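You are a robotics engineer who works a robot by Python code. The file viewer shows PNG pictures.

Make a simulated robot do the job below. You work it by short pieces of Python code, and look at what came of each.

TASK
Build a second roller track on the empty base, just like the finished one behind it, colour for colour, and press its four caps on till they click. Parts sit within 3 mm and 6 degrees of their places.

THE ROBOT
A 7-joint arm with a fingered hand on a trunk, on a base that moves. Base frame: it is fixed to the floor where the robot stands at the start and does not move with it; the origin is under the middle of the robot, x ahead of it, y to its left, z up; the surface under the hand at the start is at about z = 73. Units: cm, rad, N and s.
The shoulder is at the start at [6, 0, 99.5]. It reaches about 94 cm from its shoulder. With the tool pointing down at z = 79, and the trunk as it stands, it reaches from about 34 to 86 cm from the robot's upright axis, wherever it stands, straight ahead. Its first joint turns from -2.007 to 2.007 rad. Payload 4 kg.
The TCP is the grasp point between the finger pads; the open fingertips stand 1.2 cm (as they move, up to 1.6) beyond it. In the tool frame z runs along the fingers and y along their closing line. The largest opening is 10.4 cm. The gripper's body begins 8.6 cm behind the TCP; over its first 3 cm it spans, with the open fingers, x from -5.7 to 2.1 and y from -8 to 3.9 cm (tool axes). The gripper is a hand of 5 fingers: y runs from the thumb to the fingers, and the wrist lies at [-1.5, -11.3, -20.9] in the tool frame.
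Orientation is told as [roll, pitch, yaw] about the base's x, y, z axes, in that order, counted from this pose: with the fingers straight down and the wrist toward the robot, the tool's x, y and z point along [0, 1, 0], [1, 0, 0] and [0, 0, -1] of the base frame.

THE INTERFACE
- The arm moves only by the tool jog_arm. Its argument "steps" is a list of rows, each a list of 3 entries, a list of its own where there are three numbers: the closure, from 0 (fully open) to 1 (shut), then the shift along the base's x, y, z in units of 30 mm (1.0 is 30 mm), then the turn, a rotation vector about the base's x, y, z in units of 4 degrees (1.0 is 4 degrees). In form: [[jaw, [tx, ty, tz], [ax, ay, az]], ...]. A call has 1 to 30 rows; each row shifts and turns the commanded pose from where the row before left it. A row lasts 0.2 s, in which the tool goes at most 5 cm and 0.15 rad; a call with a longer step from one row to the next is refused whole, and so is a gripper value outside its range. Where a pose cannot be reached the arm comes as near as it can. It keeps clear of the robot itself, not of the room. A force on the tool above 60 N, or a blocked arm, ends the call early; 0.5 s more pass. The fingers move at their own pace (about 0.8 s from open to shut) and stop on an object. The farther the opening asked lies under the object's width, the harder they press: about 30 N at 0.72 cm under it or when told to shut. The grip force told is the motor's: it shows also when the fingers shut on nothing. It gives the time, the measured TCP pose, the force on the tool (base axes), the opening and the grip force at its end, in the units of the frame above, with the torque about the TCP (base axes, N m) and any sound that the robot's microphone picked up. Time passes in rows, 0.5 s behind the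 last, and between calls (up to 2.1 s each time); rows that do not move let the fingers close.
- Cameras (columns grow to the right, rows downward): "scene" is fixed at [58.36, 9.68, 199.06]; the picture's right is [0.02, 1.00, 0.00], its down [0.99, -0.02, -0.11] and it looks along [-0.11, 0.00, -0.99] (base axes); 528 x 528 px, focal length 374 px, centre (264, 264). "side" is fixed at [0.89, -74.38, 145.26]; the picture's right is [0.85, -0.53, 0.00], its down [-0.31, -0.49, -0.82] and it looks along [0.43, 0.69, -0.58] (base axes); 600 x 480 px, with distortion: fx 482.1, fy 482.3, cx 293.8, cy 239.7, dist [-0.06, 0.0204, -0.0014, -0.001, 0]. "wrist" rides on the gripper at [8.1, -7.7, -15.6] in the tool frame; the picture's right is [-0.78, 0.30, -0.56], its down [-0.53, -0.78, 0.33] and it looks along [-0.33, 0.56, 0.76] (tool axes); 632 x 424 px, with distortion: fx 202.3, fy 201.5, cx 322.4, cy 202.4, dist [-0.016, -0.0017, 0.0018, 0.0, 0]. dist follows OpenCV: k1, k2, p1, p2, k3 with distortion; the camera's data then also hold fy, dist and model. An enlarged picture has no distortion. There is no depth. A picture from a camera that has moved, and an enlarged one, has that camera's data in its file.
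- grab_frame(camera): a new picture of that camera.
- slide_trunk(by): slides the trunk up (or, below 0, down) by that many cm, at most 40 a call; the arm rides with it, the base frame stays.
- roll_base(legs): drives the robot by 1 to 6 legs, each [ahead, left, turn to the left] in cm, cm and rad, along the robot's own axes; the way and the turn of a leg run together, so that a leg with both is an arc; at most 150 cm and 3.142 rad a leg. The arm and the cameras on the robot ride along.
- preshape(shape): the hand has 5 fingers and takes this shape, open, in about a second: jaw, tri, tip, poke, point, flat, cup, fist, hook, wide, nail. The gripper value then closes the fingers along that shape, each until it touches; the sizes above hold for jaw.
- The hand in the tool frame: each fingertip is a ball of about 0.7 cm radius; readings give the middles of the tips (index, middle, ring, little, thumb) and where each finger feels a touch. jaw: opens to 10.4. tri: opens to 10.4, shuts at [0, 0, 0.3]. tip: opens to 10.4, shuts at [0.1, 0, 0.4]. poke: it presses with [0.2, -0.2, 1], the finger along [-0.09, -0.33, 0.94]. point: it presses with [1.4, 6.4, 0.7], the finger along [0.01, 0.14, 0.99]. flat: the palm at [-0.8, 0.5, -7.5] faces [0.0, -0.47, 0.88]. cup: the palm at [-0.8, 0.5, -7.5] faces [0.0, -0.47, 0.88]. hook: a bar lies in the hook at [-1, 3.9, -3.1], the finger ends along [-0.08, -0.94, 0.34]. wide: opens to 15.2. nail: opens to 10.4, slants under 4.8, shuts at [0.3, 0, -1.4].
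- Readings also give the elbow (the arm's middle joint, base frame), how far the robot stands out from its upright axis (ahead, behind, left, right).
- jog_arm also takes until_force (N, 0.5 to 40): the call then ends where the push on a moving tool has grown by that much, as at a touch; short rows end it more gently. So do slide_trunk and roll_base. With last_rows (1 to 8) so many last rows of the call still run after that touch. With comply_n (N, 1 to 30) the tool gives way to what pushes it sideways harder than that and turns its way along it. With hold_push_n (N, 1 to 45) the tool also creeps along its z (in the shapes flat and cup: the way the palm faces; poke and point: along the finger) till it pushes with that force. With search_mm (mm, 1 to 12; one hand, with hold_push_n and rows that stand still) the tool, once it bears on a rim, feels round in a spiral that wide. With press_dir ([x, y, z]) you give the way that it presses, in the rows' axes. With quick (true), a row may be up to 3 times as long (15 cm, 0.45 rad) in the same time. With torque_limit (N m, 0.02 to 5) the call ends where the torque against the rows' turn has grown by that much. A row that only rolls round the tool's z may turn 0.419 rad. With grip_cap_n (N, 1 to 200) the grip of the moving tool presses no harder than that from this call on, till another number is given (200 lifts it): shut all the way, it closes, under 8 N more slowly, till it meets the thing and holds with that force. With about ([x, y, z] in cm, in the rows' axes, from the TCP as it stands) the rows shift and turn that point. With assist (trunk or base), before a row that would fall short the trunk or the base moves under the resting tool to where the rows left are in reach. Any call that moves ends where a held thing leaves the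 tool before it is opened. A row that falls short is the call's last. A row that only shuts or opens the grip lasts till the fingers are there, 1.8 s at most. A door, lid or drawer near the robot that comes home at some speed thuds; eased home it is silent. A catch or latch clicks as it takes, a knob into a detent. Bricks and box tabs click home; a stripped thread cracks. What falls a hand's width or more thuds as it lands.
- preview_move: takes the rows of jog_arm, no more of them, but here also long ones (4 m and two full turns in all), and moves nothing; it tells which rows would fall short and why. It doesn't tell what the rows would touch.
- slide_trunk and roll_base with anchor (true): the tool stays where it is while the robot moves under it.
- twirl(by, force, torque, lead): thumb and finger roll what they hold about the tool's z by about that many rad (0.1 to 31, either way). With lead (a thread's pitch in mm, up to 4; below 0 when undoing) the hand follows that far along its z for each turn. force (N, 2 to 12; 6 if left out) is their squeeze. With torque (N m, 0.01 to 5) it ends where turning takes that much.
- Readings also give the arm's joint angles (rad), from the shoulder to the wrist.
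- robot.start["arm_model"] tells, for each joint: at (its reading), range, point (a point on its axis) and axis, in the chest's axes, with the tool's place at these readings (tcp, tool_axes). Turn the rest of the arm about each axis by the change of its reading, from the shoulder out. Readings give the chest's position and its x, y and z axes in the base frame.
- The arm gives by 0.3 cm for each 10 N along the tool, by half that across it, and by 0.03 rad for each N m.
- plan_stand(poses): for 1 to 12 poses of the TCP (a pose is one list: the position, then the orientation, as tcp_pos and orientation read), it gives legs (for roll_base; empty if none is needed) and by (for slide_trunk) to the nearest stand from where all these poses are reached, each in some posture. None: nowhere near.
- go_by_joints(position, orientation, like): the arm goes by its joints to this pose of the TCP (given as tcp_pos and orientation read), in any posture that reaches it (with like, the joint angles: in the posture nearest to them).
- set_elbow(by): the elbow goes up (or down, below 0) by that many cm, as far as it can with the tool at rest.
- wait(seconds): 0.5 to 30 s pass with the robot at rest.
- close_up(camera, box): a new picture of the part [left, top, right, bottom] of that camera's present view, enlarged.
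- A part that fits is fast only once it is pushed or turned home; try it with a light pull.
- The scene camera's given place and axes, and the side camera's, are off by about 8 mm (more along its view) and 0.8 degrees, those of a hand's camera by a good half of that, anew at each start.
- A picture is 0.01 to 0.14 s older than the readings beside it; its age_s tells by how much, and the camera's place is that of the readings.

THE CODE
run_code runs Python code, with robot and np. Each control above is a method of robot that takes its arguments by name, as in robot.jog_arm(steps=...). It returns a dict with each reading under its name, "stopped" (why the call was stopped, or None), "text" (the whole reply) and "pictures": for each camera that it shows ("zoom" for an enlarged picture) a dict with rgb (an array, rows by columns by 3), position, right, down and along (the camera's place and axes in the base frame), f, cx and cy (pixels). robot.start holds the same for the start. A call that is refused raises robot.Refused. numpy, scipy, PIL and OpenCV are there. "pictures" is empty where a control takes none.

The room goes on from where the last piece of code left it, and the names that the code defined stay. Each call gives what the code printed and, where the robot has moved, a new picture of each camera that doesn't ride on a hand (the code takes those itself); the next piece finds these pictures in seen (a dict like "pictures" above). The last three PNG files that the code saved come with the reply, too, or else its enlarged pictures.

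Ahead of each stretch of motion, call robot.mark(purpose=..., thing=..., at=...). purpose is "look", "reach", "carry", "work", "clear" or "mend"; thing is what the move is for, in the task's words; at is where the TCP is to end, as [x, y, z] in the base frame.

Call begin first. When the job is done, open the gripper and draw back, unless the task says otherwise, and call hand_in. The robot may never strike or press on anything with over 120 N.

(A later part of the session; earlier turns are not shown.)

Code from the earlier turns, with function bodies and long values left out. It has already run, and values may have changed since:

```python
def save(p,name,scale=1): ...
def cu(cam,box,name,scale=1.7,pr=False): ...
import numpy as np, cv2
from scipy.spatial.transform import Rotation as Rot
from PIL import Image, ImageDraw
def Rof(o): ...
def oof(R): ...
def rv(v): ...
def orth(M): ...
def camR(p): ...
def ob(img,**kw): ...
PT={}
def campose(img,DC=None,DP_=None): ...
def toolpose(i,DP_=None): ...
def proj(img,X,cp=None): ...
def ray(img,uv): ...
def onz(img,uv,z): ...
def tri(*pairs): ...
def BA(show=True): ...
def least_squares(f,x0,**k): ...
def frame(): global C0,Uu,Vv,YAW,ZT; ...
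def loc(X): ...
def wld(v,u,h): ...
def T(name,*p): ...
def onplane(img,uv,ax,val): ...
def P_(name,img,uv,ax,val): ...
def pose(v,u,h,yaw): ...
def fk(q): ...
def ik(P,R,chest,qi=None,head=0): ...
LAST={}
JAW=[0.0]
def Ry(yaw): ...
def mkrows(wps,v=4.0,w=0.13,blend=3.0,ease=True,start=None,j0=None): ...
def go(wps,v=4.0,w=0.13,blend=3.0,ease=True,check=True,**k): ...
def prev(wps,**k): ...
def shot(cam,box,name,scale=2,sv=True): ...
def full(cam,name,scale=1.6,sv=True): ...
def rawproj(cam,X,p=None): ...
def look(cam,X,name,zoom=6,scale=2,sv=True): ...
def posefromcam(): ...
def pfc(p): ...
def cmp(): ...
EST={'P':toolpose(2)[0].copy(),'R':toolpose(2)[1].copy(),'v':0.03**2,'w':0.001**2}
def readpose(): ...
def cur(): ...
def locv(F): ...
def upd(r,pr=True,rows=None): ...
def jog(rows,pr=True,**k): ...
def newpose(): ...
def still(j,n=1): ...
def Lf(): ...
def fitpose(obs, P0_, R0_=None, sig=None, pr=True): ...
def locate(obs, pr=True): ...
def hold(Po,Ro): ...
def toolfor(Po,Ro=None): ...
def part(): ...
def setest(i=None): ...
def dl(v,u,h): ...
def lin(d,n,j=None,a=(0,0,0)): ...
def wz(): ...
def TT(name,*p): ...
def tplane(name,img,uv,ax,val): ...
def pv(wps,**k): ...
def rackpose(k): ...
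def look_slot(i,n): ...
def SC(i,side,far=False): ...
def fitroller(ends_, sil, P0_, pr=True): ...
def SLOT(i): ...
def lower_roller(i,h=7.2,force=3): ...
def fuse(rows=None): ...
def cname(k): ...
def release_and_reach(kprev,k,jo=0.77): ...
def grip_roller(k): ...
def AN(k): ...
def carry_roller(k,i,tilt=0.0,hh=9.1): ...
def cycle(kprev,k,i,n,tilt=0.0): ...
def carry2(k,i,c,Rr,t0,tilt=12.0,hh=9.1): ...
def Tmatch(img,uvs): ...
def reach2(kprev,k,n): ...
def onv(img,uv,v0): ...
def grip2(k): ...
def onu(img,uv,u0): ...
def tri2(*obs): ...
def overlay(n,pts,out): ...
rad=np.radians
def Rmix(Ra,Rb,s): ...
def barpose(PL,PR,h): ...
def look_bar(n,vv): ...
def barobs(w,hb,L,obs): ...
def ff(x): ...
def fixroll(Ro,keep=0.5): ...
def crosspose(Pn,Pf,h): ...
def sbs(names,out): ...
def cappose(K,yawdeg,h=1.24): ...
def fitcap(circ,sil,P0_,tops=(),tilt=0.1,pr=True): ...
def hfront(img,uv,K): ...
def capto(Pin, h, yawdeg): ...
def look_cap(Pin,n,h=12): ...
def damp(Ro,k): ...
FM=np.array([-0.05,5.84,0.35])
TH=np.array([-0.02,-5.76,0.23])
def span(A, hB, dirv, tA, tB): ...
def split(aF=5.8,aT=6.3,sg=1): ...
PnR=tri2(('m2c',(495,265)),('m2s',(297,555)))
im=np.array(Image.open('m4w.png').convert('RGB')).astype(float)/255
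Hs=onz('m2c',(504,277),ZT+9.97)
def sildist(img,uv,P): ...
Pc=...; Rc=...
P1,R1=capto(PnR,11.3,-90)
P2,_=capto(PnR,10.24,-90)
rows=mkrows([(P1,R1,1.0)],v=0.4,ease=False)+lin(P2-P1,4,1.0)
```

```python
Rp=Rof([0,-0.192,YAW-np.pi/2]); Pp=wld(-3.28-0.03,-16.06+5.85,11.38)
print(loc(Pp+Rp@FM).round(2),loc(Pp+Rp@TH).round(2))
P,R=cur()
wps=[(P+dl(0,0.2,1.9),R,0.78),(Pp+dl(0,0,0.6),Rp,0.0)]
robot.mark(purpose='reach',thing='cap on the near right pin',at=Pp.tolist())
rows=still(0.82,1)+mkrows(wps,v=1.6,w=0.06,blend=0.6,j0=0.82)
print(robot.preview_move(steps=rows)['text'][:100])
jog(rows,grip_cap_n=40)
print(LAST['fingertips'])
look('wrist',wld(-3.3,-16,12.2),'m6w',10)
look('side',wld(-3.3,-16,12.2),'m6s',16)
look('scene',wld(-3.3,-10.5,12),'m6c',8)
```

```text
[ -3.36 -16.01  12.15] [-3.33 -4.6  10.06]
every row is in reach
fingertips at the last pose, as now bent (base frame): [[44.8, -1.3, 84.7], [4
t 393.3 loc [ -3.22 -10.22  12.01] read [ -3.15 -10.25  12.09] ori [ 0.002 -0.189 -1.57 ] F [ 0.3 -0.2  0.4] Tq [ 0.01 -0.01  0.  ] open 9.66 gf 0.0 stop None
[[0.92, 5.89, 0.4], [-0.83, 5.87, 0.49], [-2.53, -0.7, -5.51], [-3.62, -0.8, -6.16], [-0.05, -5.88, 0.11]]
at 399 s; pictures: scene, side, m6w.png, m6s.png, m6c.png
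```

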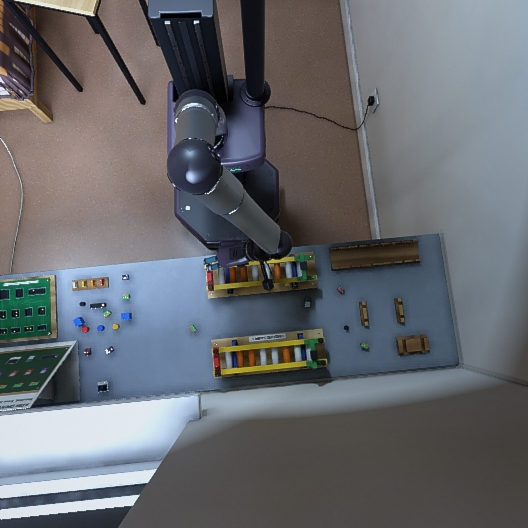

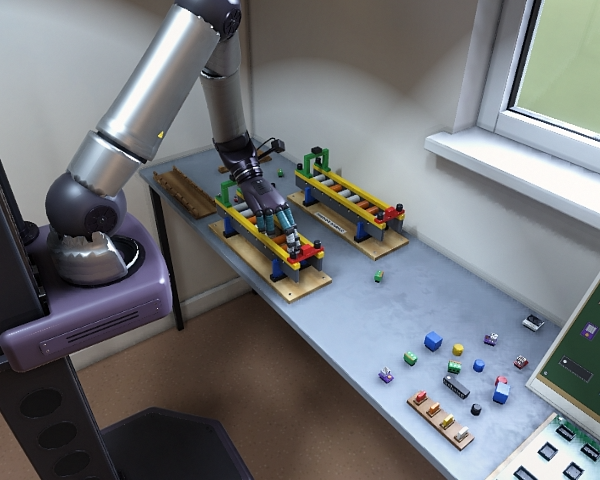

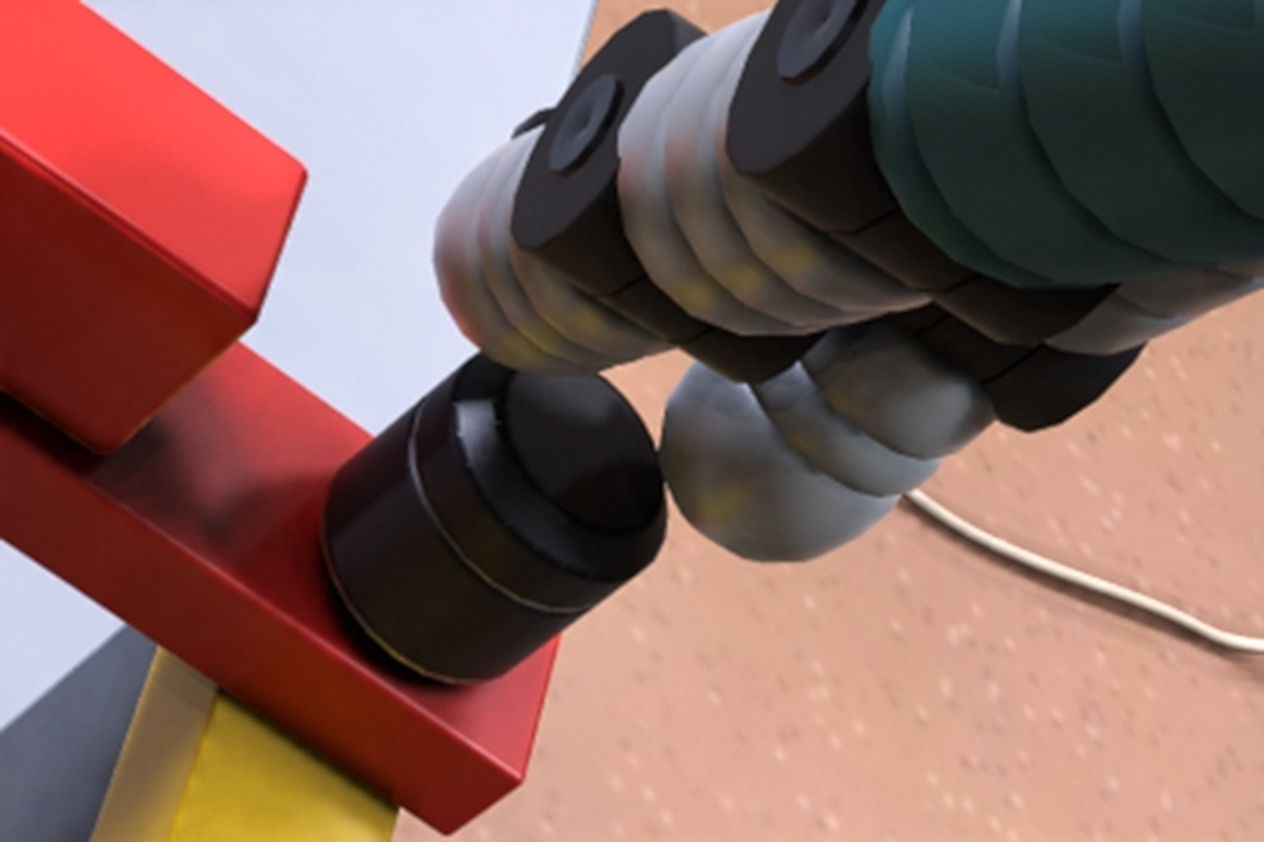

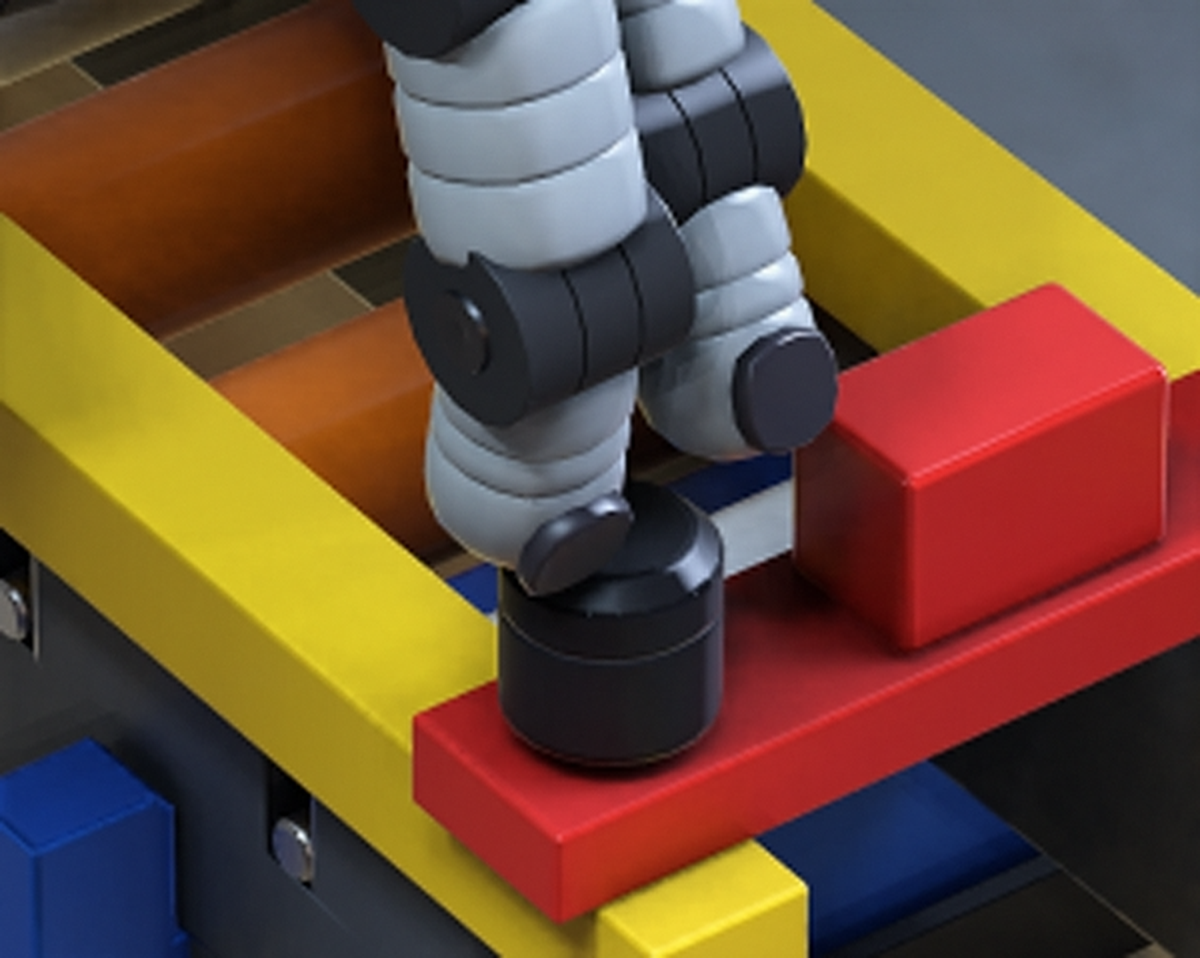

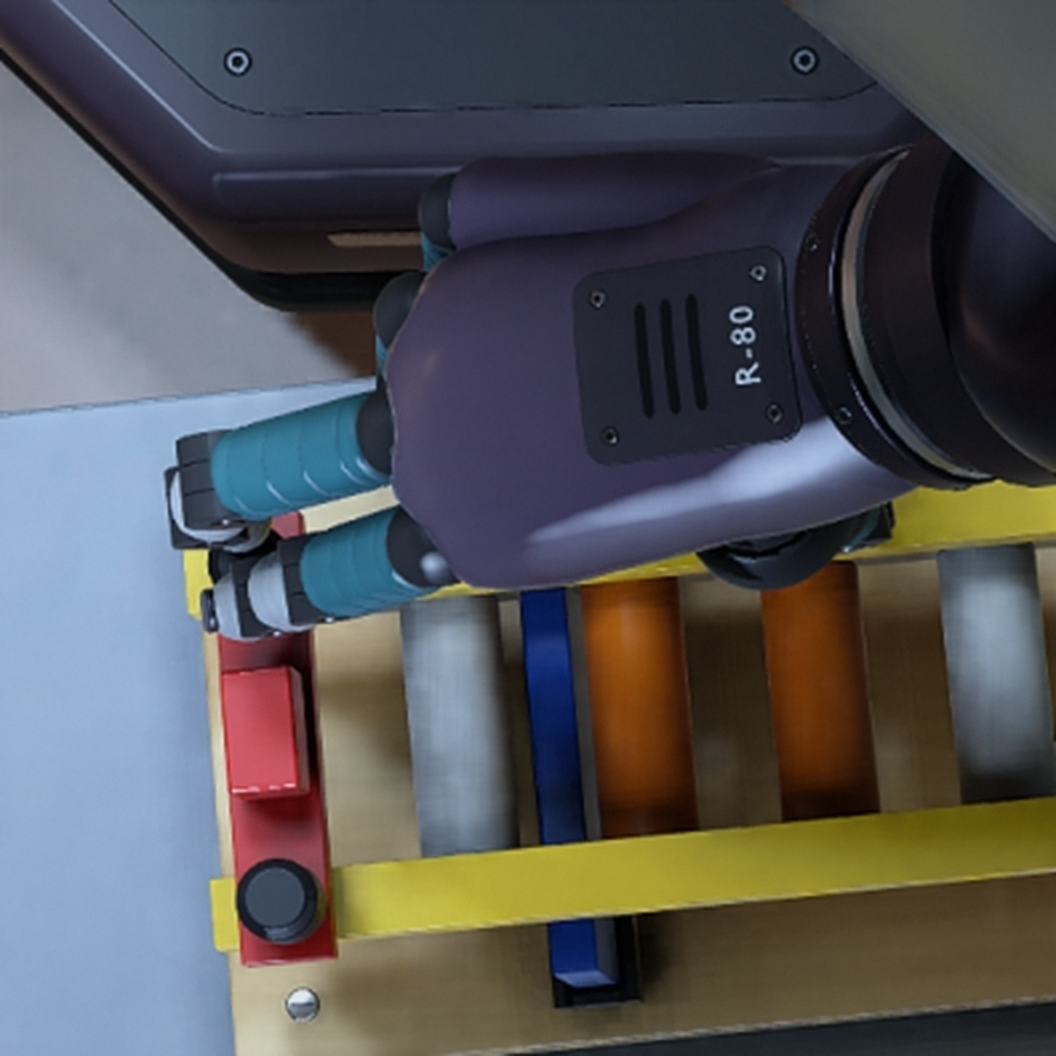

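```python
locate(Tmatch('m6c',[(598,298),(758,272),(610,435),(774,412)]))
tri2(('m6s',(612,530)),('m6w',(583,445))); tri2(('m6s',(526,470)),('m6w',(779,446))); tri2(('m6s',(735,368)),('m6w',(550,260)))
robot.mark(purpose='work',thing='cap on the near right pin',at=(cur()[0]+dl(-0.1,-0.05,-0.8)).tolist())
CMD=cur()[0]+dl(-0.10,-0.04,-1.62)
rows=lin(dl(-0.10,-0.04,-0.35),1,0.0)+lin(dl(0,0,-1.27),7,0.0,Vv*0.008)+still(0.0,2)
jog(rows); split()
look('side',wld(0,14.5,12),'m7l',8)
look('wrist',wld(-3.3,-16,12.2),'m7w',10)
look('side',wld(-3.3,-16,12.2),'m7s',16)
```

```text
hand [ -3.16 -10.23  11.99] moved [ 0.06 -0.01 -0.01] [ 0.0001  0.0002 -0.0001] res [-1. -1.  0. -1. -0.  0.  1.  0.]
[ -3.26 -16.08  11.79] res [[-2.0, 0.0], [-0.0, -0.0]]
[ -4.03 -16.08  12.64] res [[-4.0, 1.0], [-0.0, -1.0]]
[ -2.24 -16.08  12.74] res [[-7.0, 2.0], [-1.0, -2.0]]
    (off the commanded pose by [-0.1  -0.07  0.79] [-0.003 -0.006  0.002] )
t 402.4 loc [ -3.36 -10.33  11.16] read [ -3.35 -10.36  11.18] ori [ 0.008 -0.184 -1.569] F [-2.5 -0.8 22.9] Tq [ 0.25 -0.04  0.06] open 9.37 gf 0.0 stop None
    mean force: [-1.35, -1.05, 21.37] | touch: [[0.79, 5.92, 0.63], [-0.55, 5.9, 0.69], -, -, [0.37, -6.75, 0.65]] | heard: snap
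on the cap 9.1, on the bar 12.3
at 408 s; pictures: scene, side, m7l.png, m7w.png, m7s.png
```

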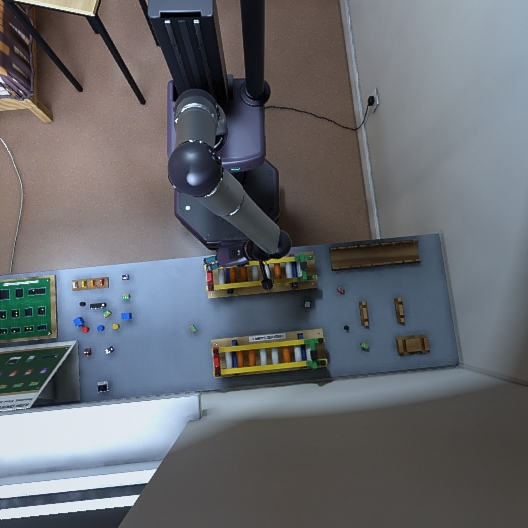

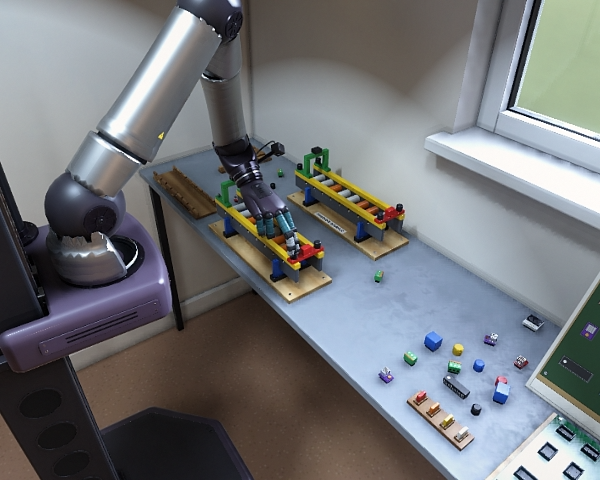

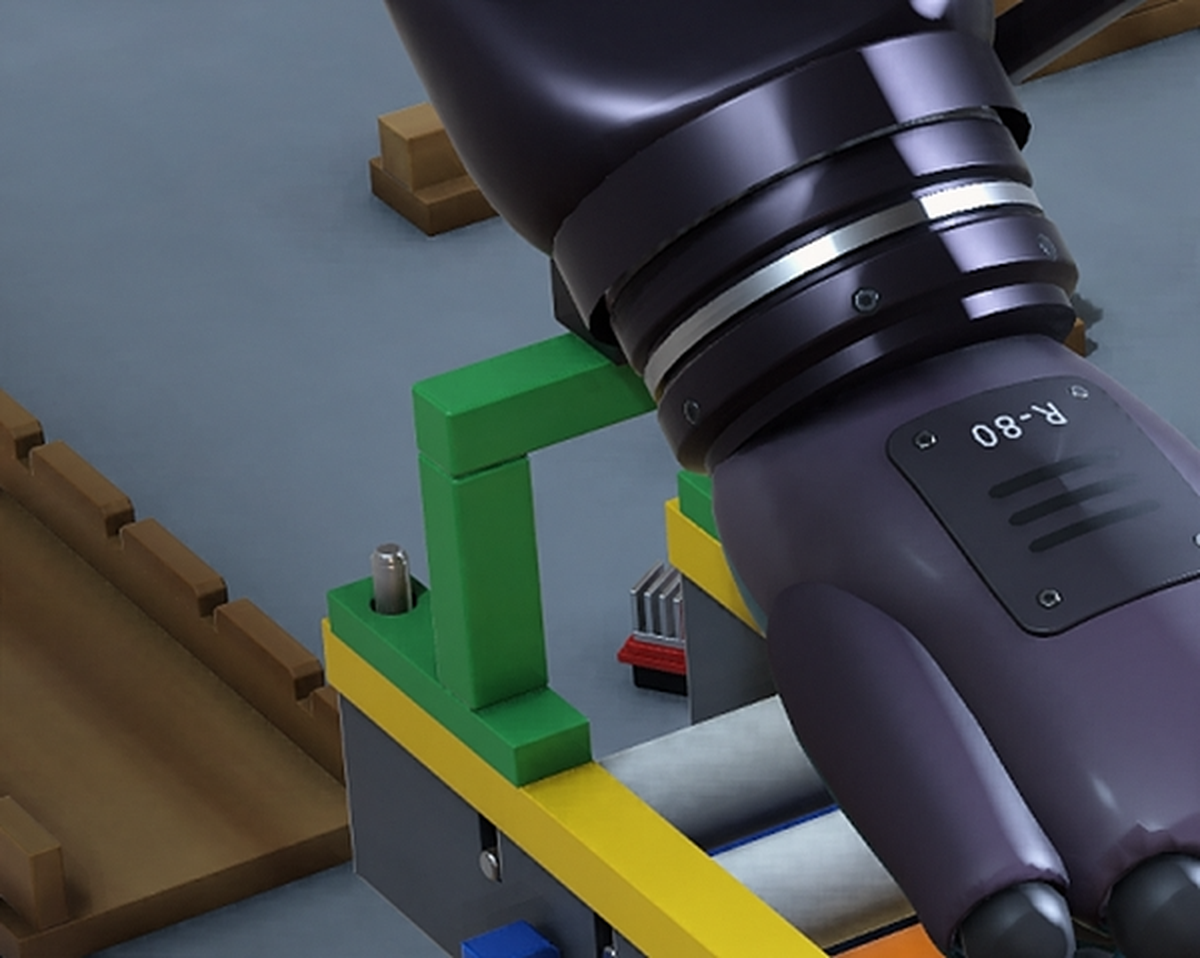

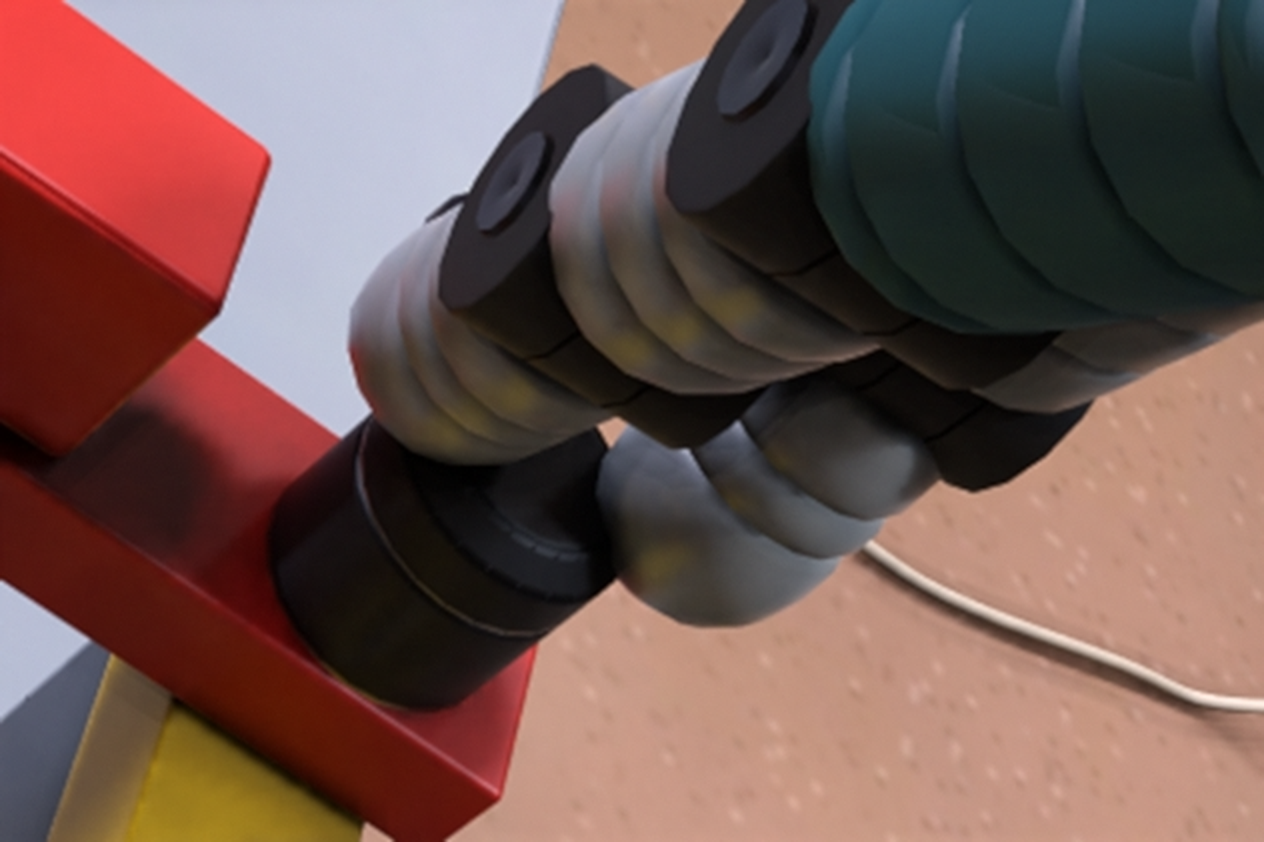

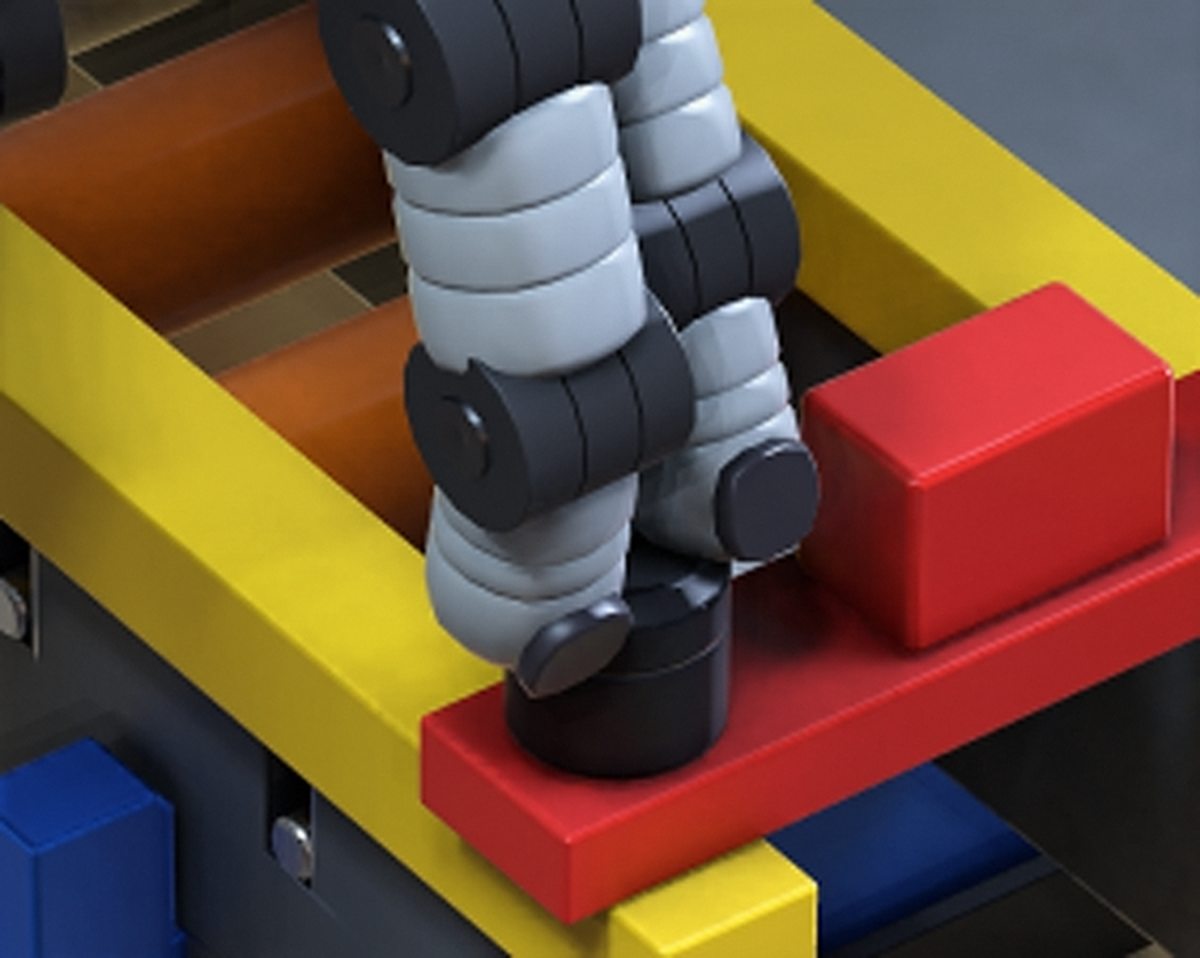

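```python
EST['P']=CMD.copy()
look('scene',PT['cap4'],'n1c',7)
look('side',PT['cap4']+[0,0,5],'n1s',2.5)
look('side',PT['cap4'],'n1t',8)
def longrows(wps,start=None):
    P,R=start or cur(); rows=[]
    for Pw,Rw,*j in wps:
        a=Rot.from_matrix(Rw@R.T).as_rotvec(); rows.append([JAW[0],((Pw-P)/3).tolist(),(a/np.radians(4)).tolist()]); P,R=Pw,Rw
    return rows
K4=PT['cap4']
for yw in (-135,-160):
    wps=[(wld(-3,-14,16),Ry(YAW+rad(-90))),(wld(4,-58,12),Ry(YAW+rad(yw))),cappose(K4,yw,1.4),(wld(4,-58,15),Ry(YAW+rad(yw))),(wld(9,-10,22),Ry(YAW+rad(-175))),(wld(9,17,22),Ry(YAW+rad(-195))),(wld(3.4,16,11.5),Ry(YAW+rad(-195)))]
    print(yw,robot.preview_move(steps=longrows(wps))['text'])
```

```text
-135 every row is in reach
fingertips at the last pose, as now bent (base frame): [[42.5, 26.5, 84.1], [42.7, 28.2, 84.1], [49.5, 28.6, 90.0], [49.8, 29.6, 90.7], [54.2, 25.2, 84.4]]
-160 every row is in reach
fingertips at the last pose, as now bent (base frame): [[42.5, 26.5, 84.1], [42.7, 28.2, 84.1], [49.5, 28.6, 90.0], [49.8, 29.6, 90.7], [54.2, 25.2, 84.4]]
at 416 s; pictures: scene, side, n1c.png, n1s.png, n1t.png
```

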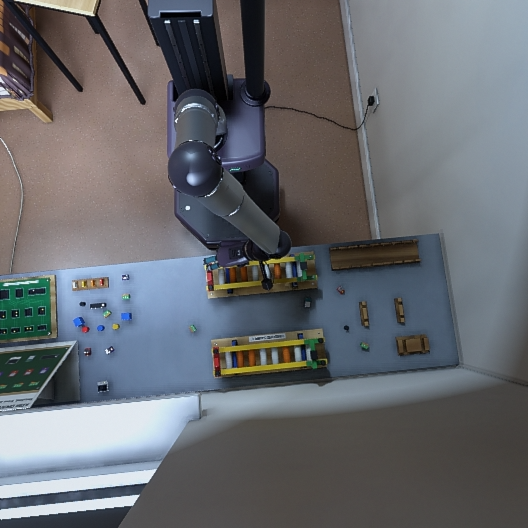

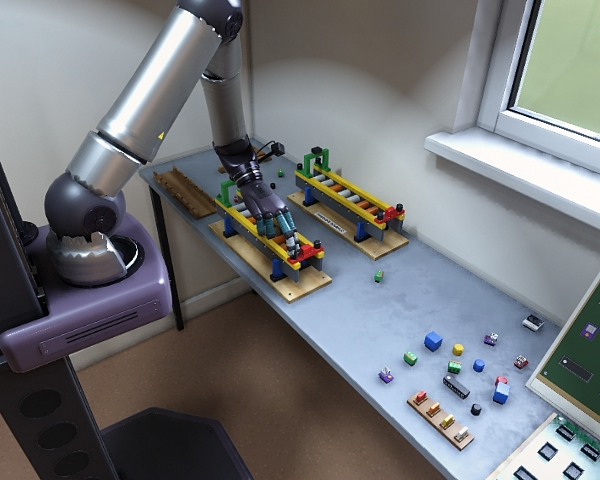

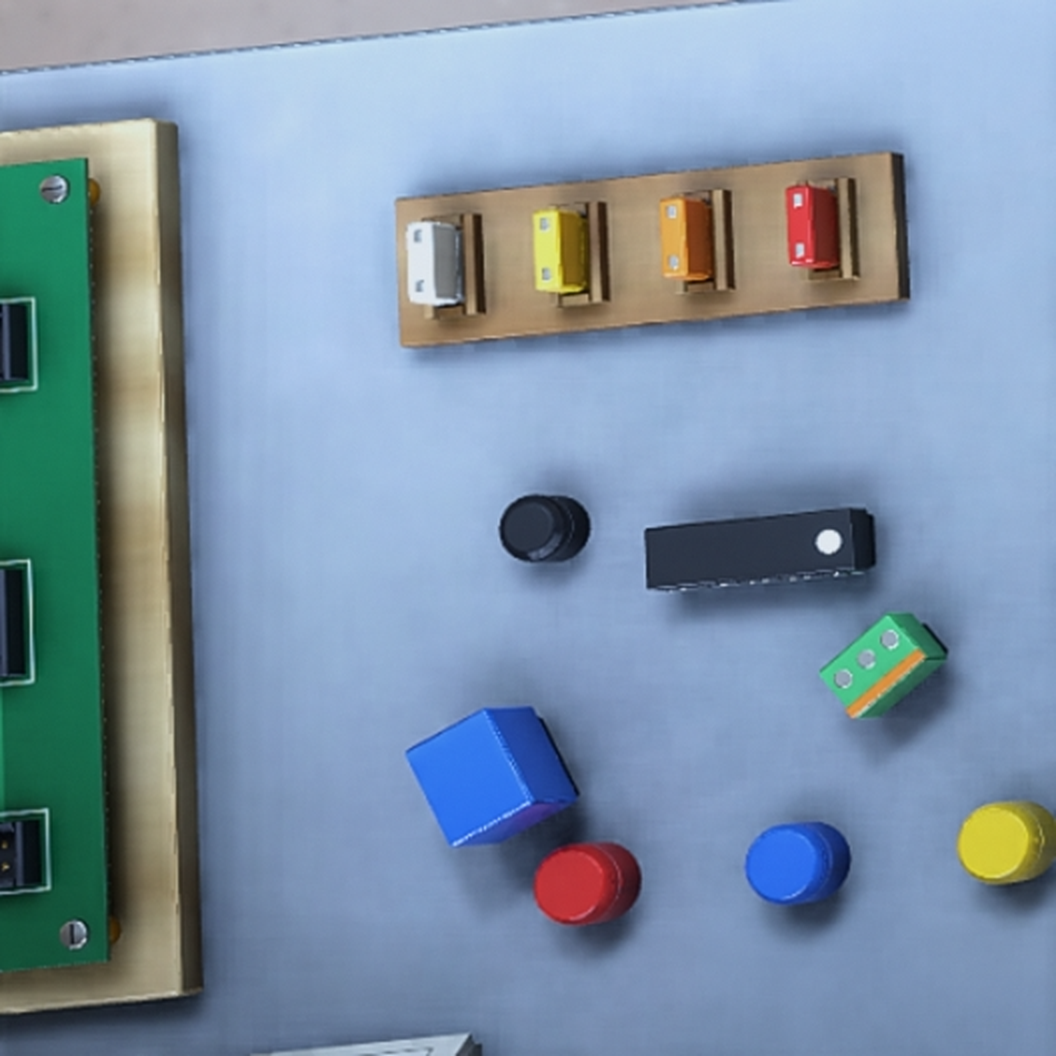

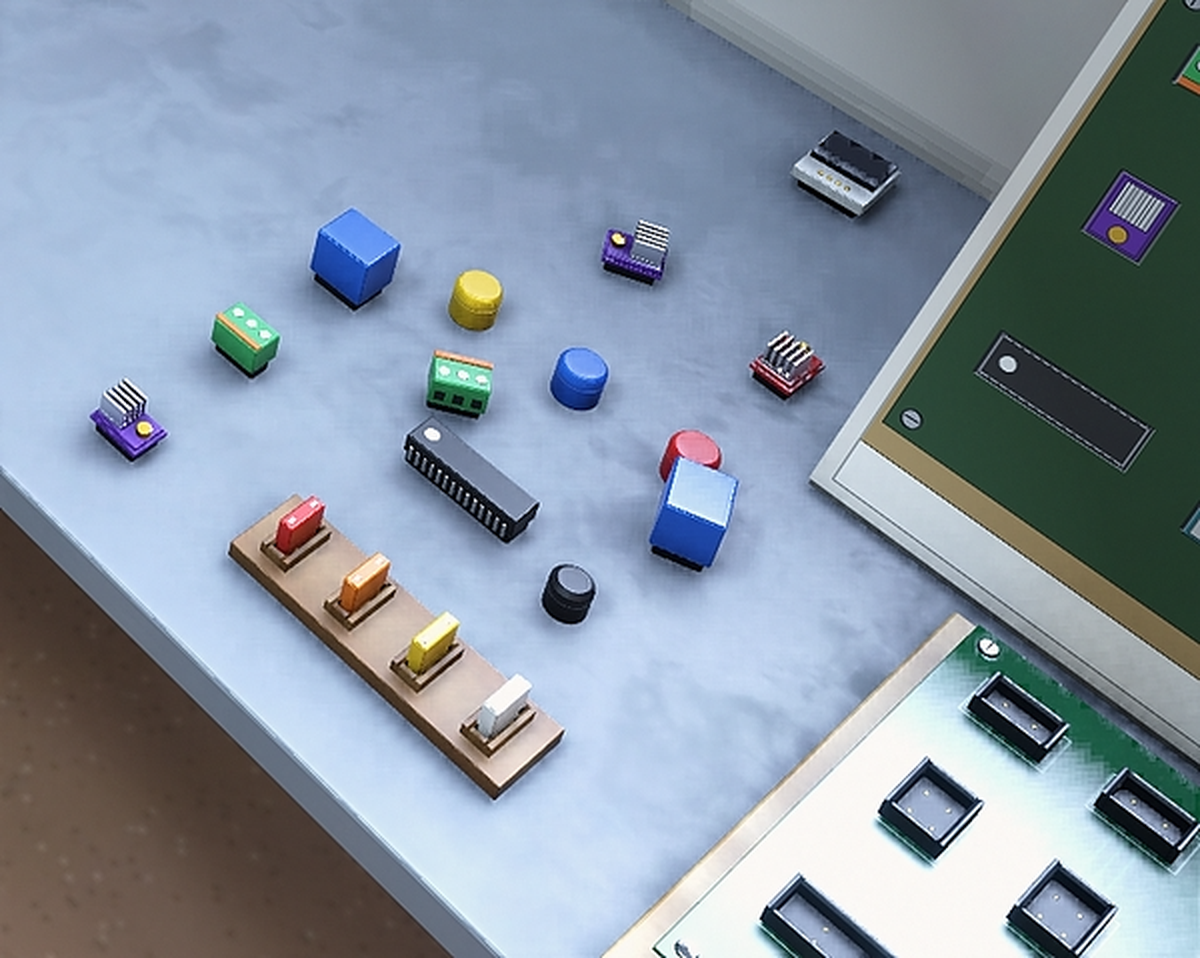

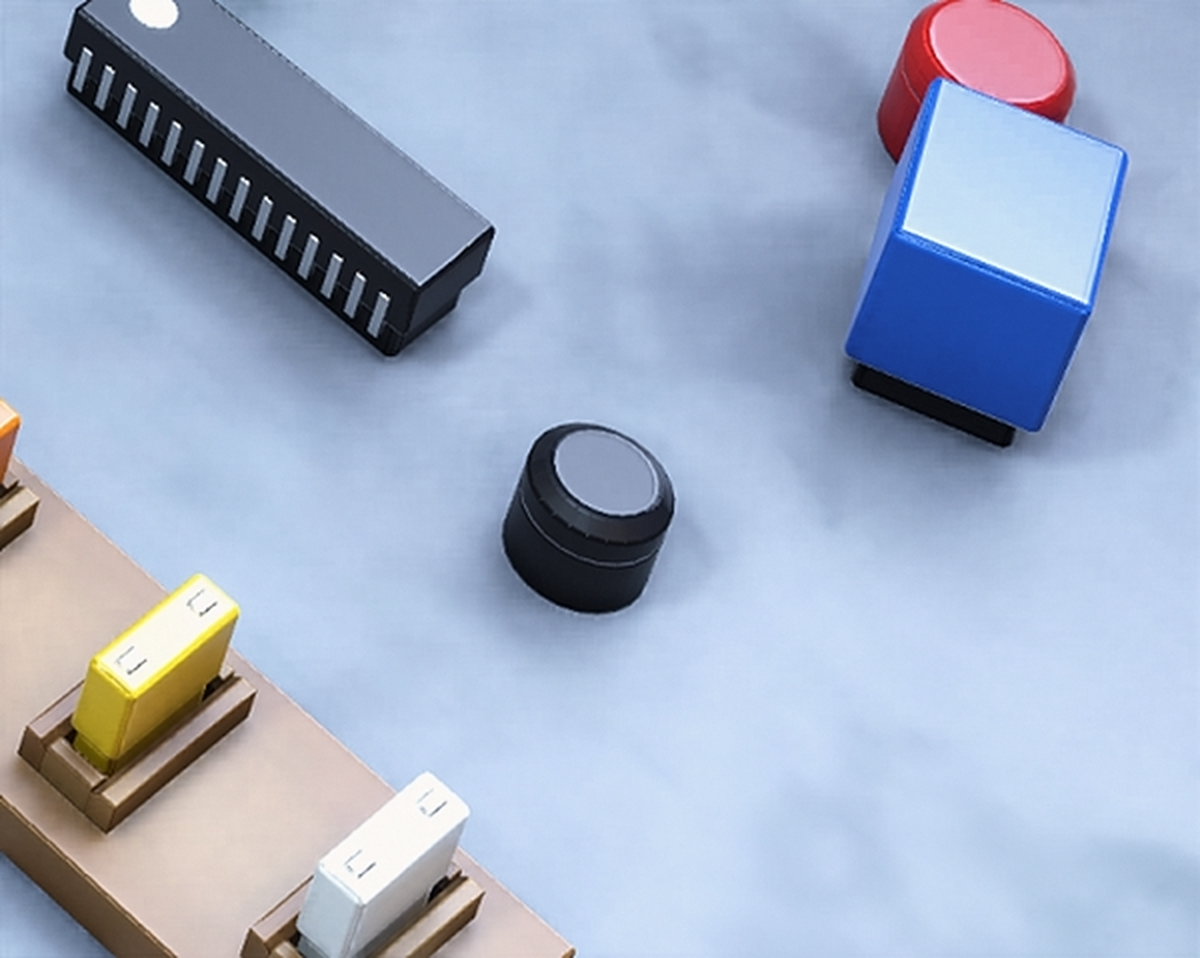

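```python
K4=tri2(('n1c',(527,528)),('n1t',(607,472)))
print('chip');tri2(('n1c',(645,528)),('n1t',(418,287)));tri2(('n1c',(648,588)),('n1t',(492,228)))
print('relay');tri2(('n1c',(486,709)),('n1t',(898,233)));tri2(('n1c',(407,750)),('n1t',(1089,308)))
print('fuse');tri2(('n1c',(546,278)),('n1t',(202,603)))
print('panel foot',loc(onz('n1s',(812,485),ZT)).round(2))
look('scene',wld(24,-66,10),'n2c',4)
look('side',wld(24,-63,15),'n2s',2)
```

```text
[  4.01 -60.25   1.46] res [[-0.0, 0.0], [-1.0, 0.0]]
chip
[  4.3  -57.45   1.51] res [[-1.0, 1.0], [-1.0, 0.0]]
[  5.71 -57.44   1.47] res [[-0.0, 0.0], [-0.0, 0.0]]
relay
[  8.25 -60.7    2.88] res [[-1.0, 1.0], [-1.0, 0.0]]
[  9.05 -62.59   2.93] res [[-2.0, 2.0], [-3.0, 0.0]]
fuse
[ -1.82 -59.     2.59] res [[1.0, -1.0], [2.0, -0.0]]
panel foot [ 16.   -62.64   0.  ]
at 420 s; pictures: n2c.png, n2s.png
```

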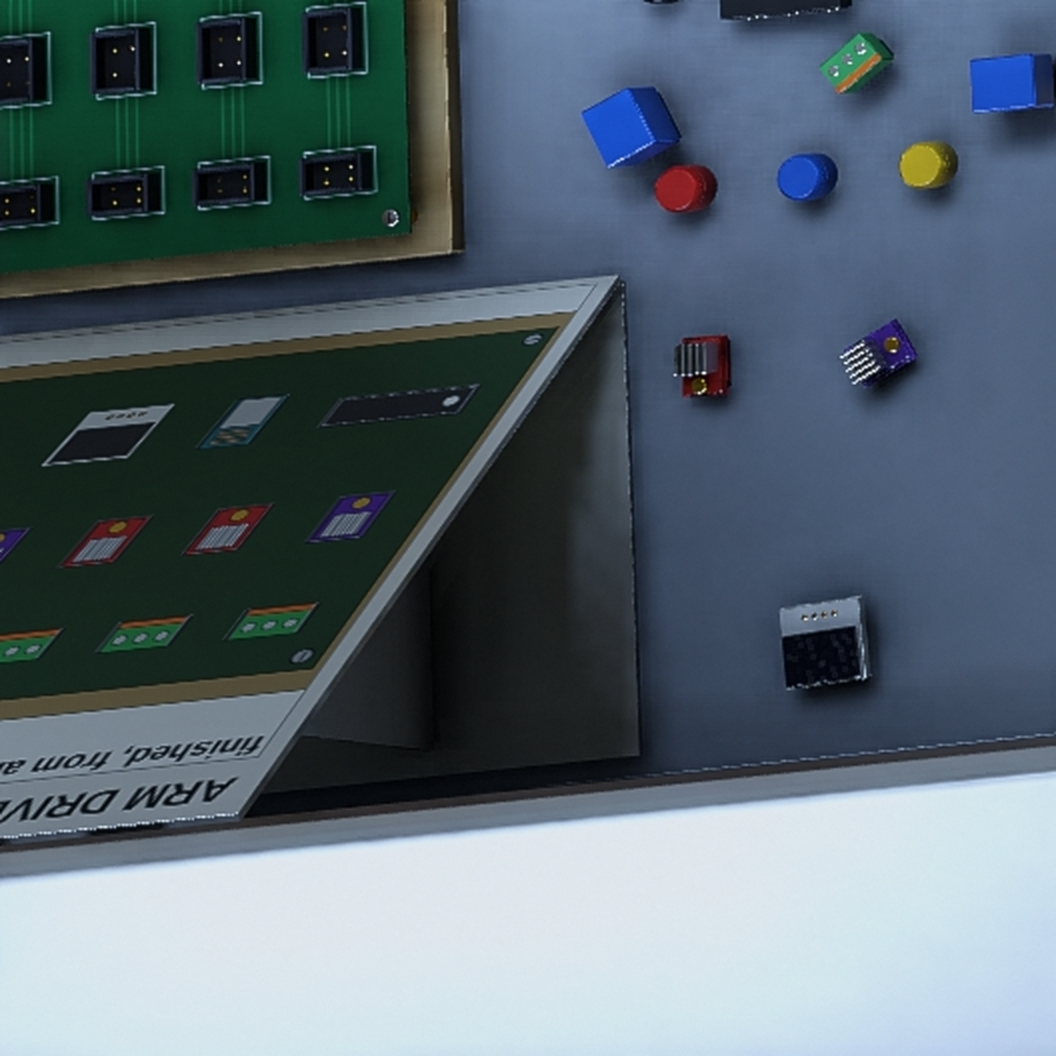

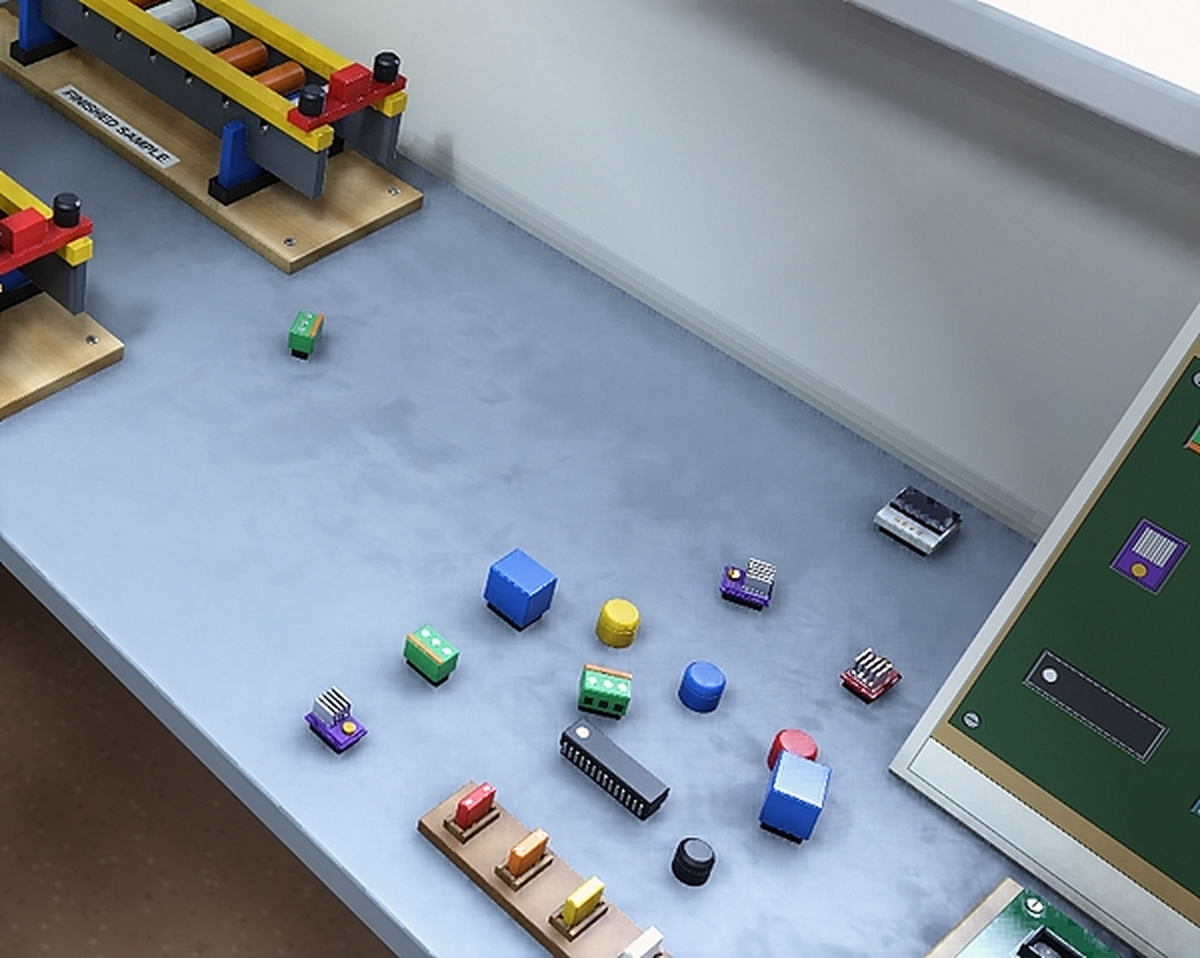

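```python
print([onu('n2c',uv,-62.64).round(1) for uv in [(430,540),(240,820)]])
Pk,Rk=cappose(K4,-152,3.1)
P,R=cur(); Ra=Ry(YAW+rad(-95))
wps=[(P+dl(0,0,3.0),R,0.0),(wld(-2.5,-19,16.5),Ra,0.7),(wld(2.8,-50,13.0),Rmix(Ra,Rk,0.85),0.76),(Pk+dl(0,0,4.0),Rk,0.76),(Pk,Rk,0.76)]
kw=dict(v=4.2,w=0.14,blend=[1.0,4,5,2.0])
if pv(wps,**kw):
    robot.mark(purpose='reach',thing='third cap',at=cappose(K4,-152,1.4)[0].tolist())
    go(wps,**kw)
    print(LAST['fingertips'],LAST['joint angles'] if 'joint angles' in LAST else '')
    look_cap(K4,'n3',1.5)
```

```text
[array([ 24.1, -62.6,  14.8]), array([ 31. , -62.6,  26.2])]
17 every row is in reach
t 427.2 loc [  4.04 -60.43   3.03] read [  4.09 -60.54   3.12] ori [-0.01   0.002 -2.654] F [ 0.8  0.1 -0.1] Tq [ 0.01  0.01 -0.02] open 2.31 gf 0.1 stop None
[[0.91, 1.92, 0.48], [-0.96, 1.86, 0.4], [-2.53, -0.7, -5.51], [-3.7, -0.84, -6.21], [0.02, -2.03, 0.24]] [0.632, 1.504, 0.206, 0.456, 2.361, -1.534, -0.976]
at 427 s; pictures: scene, side, n3w.png, n3s.png, n3c.png
```

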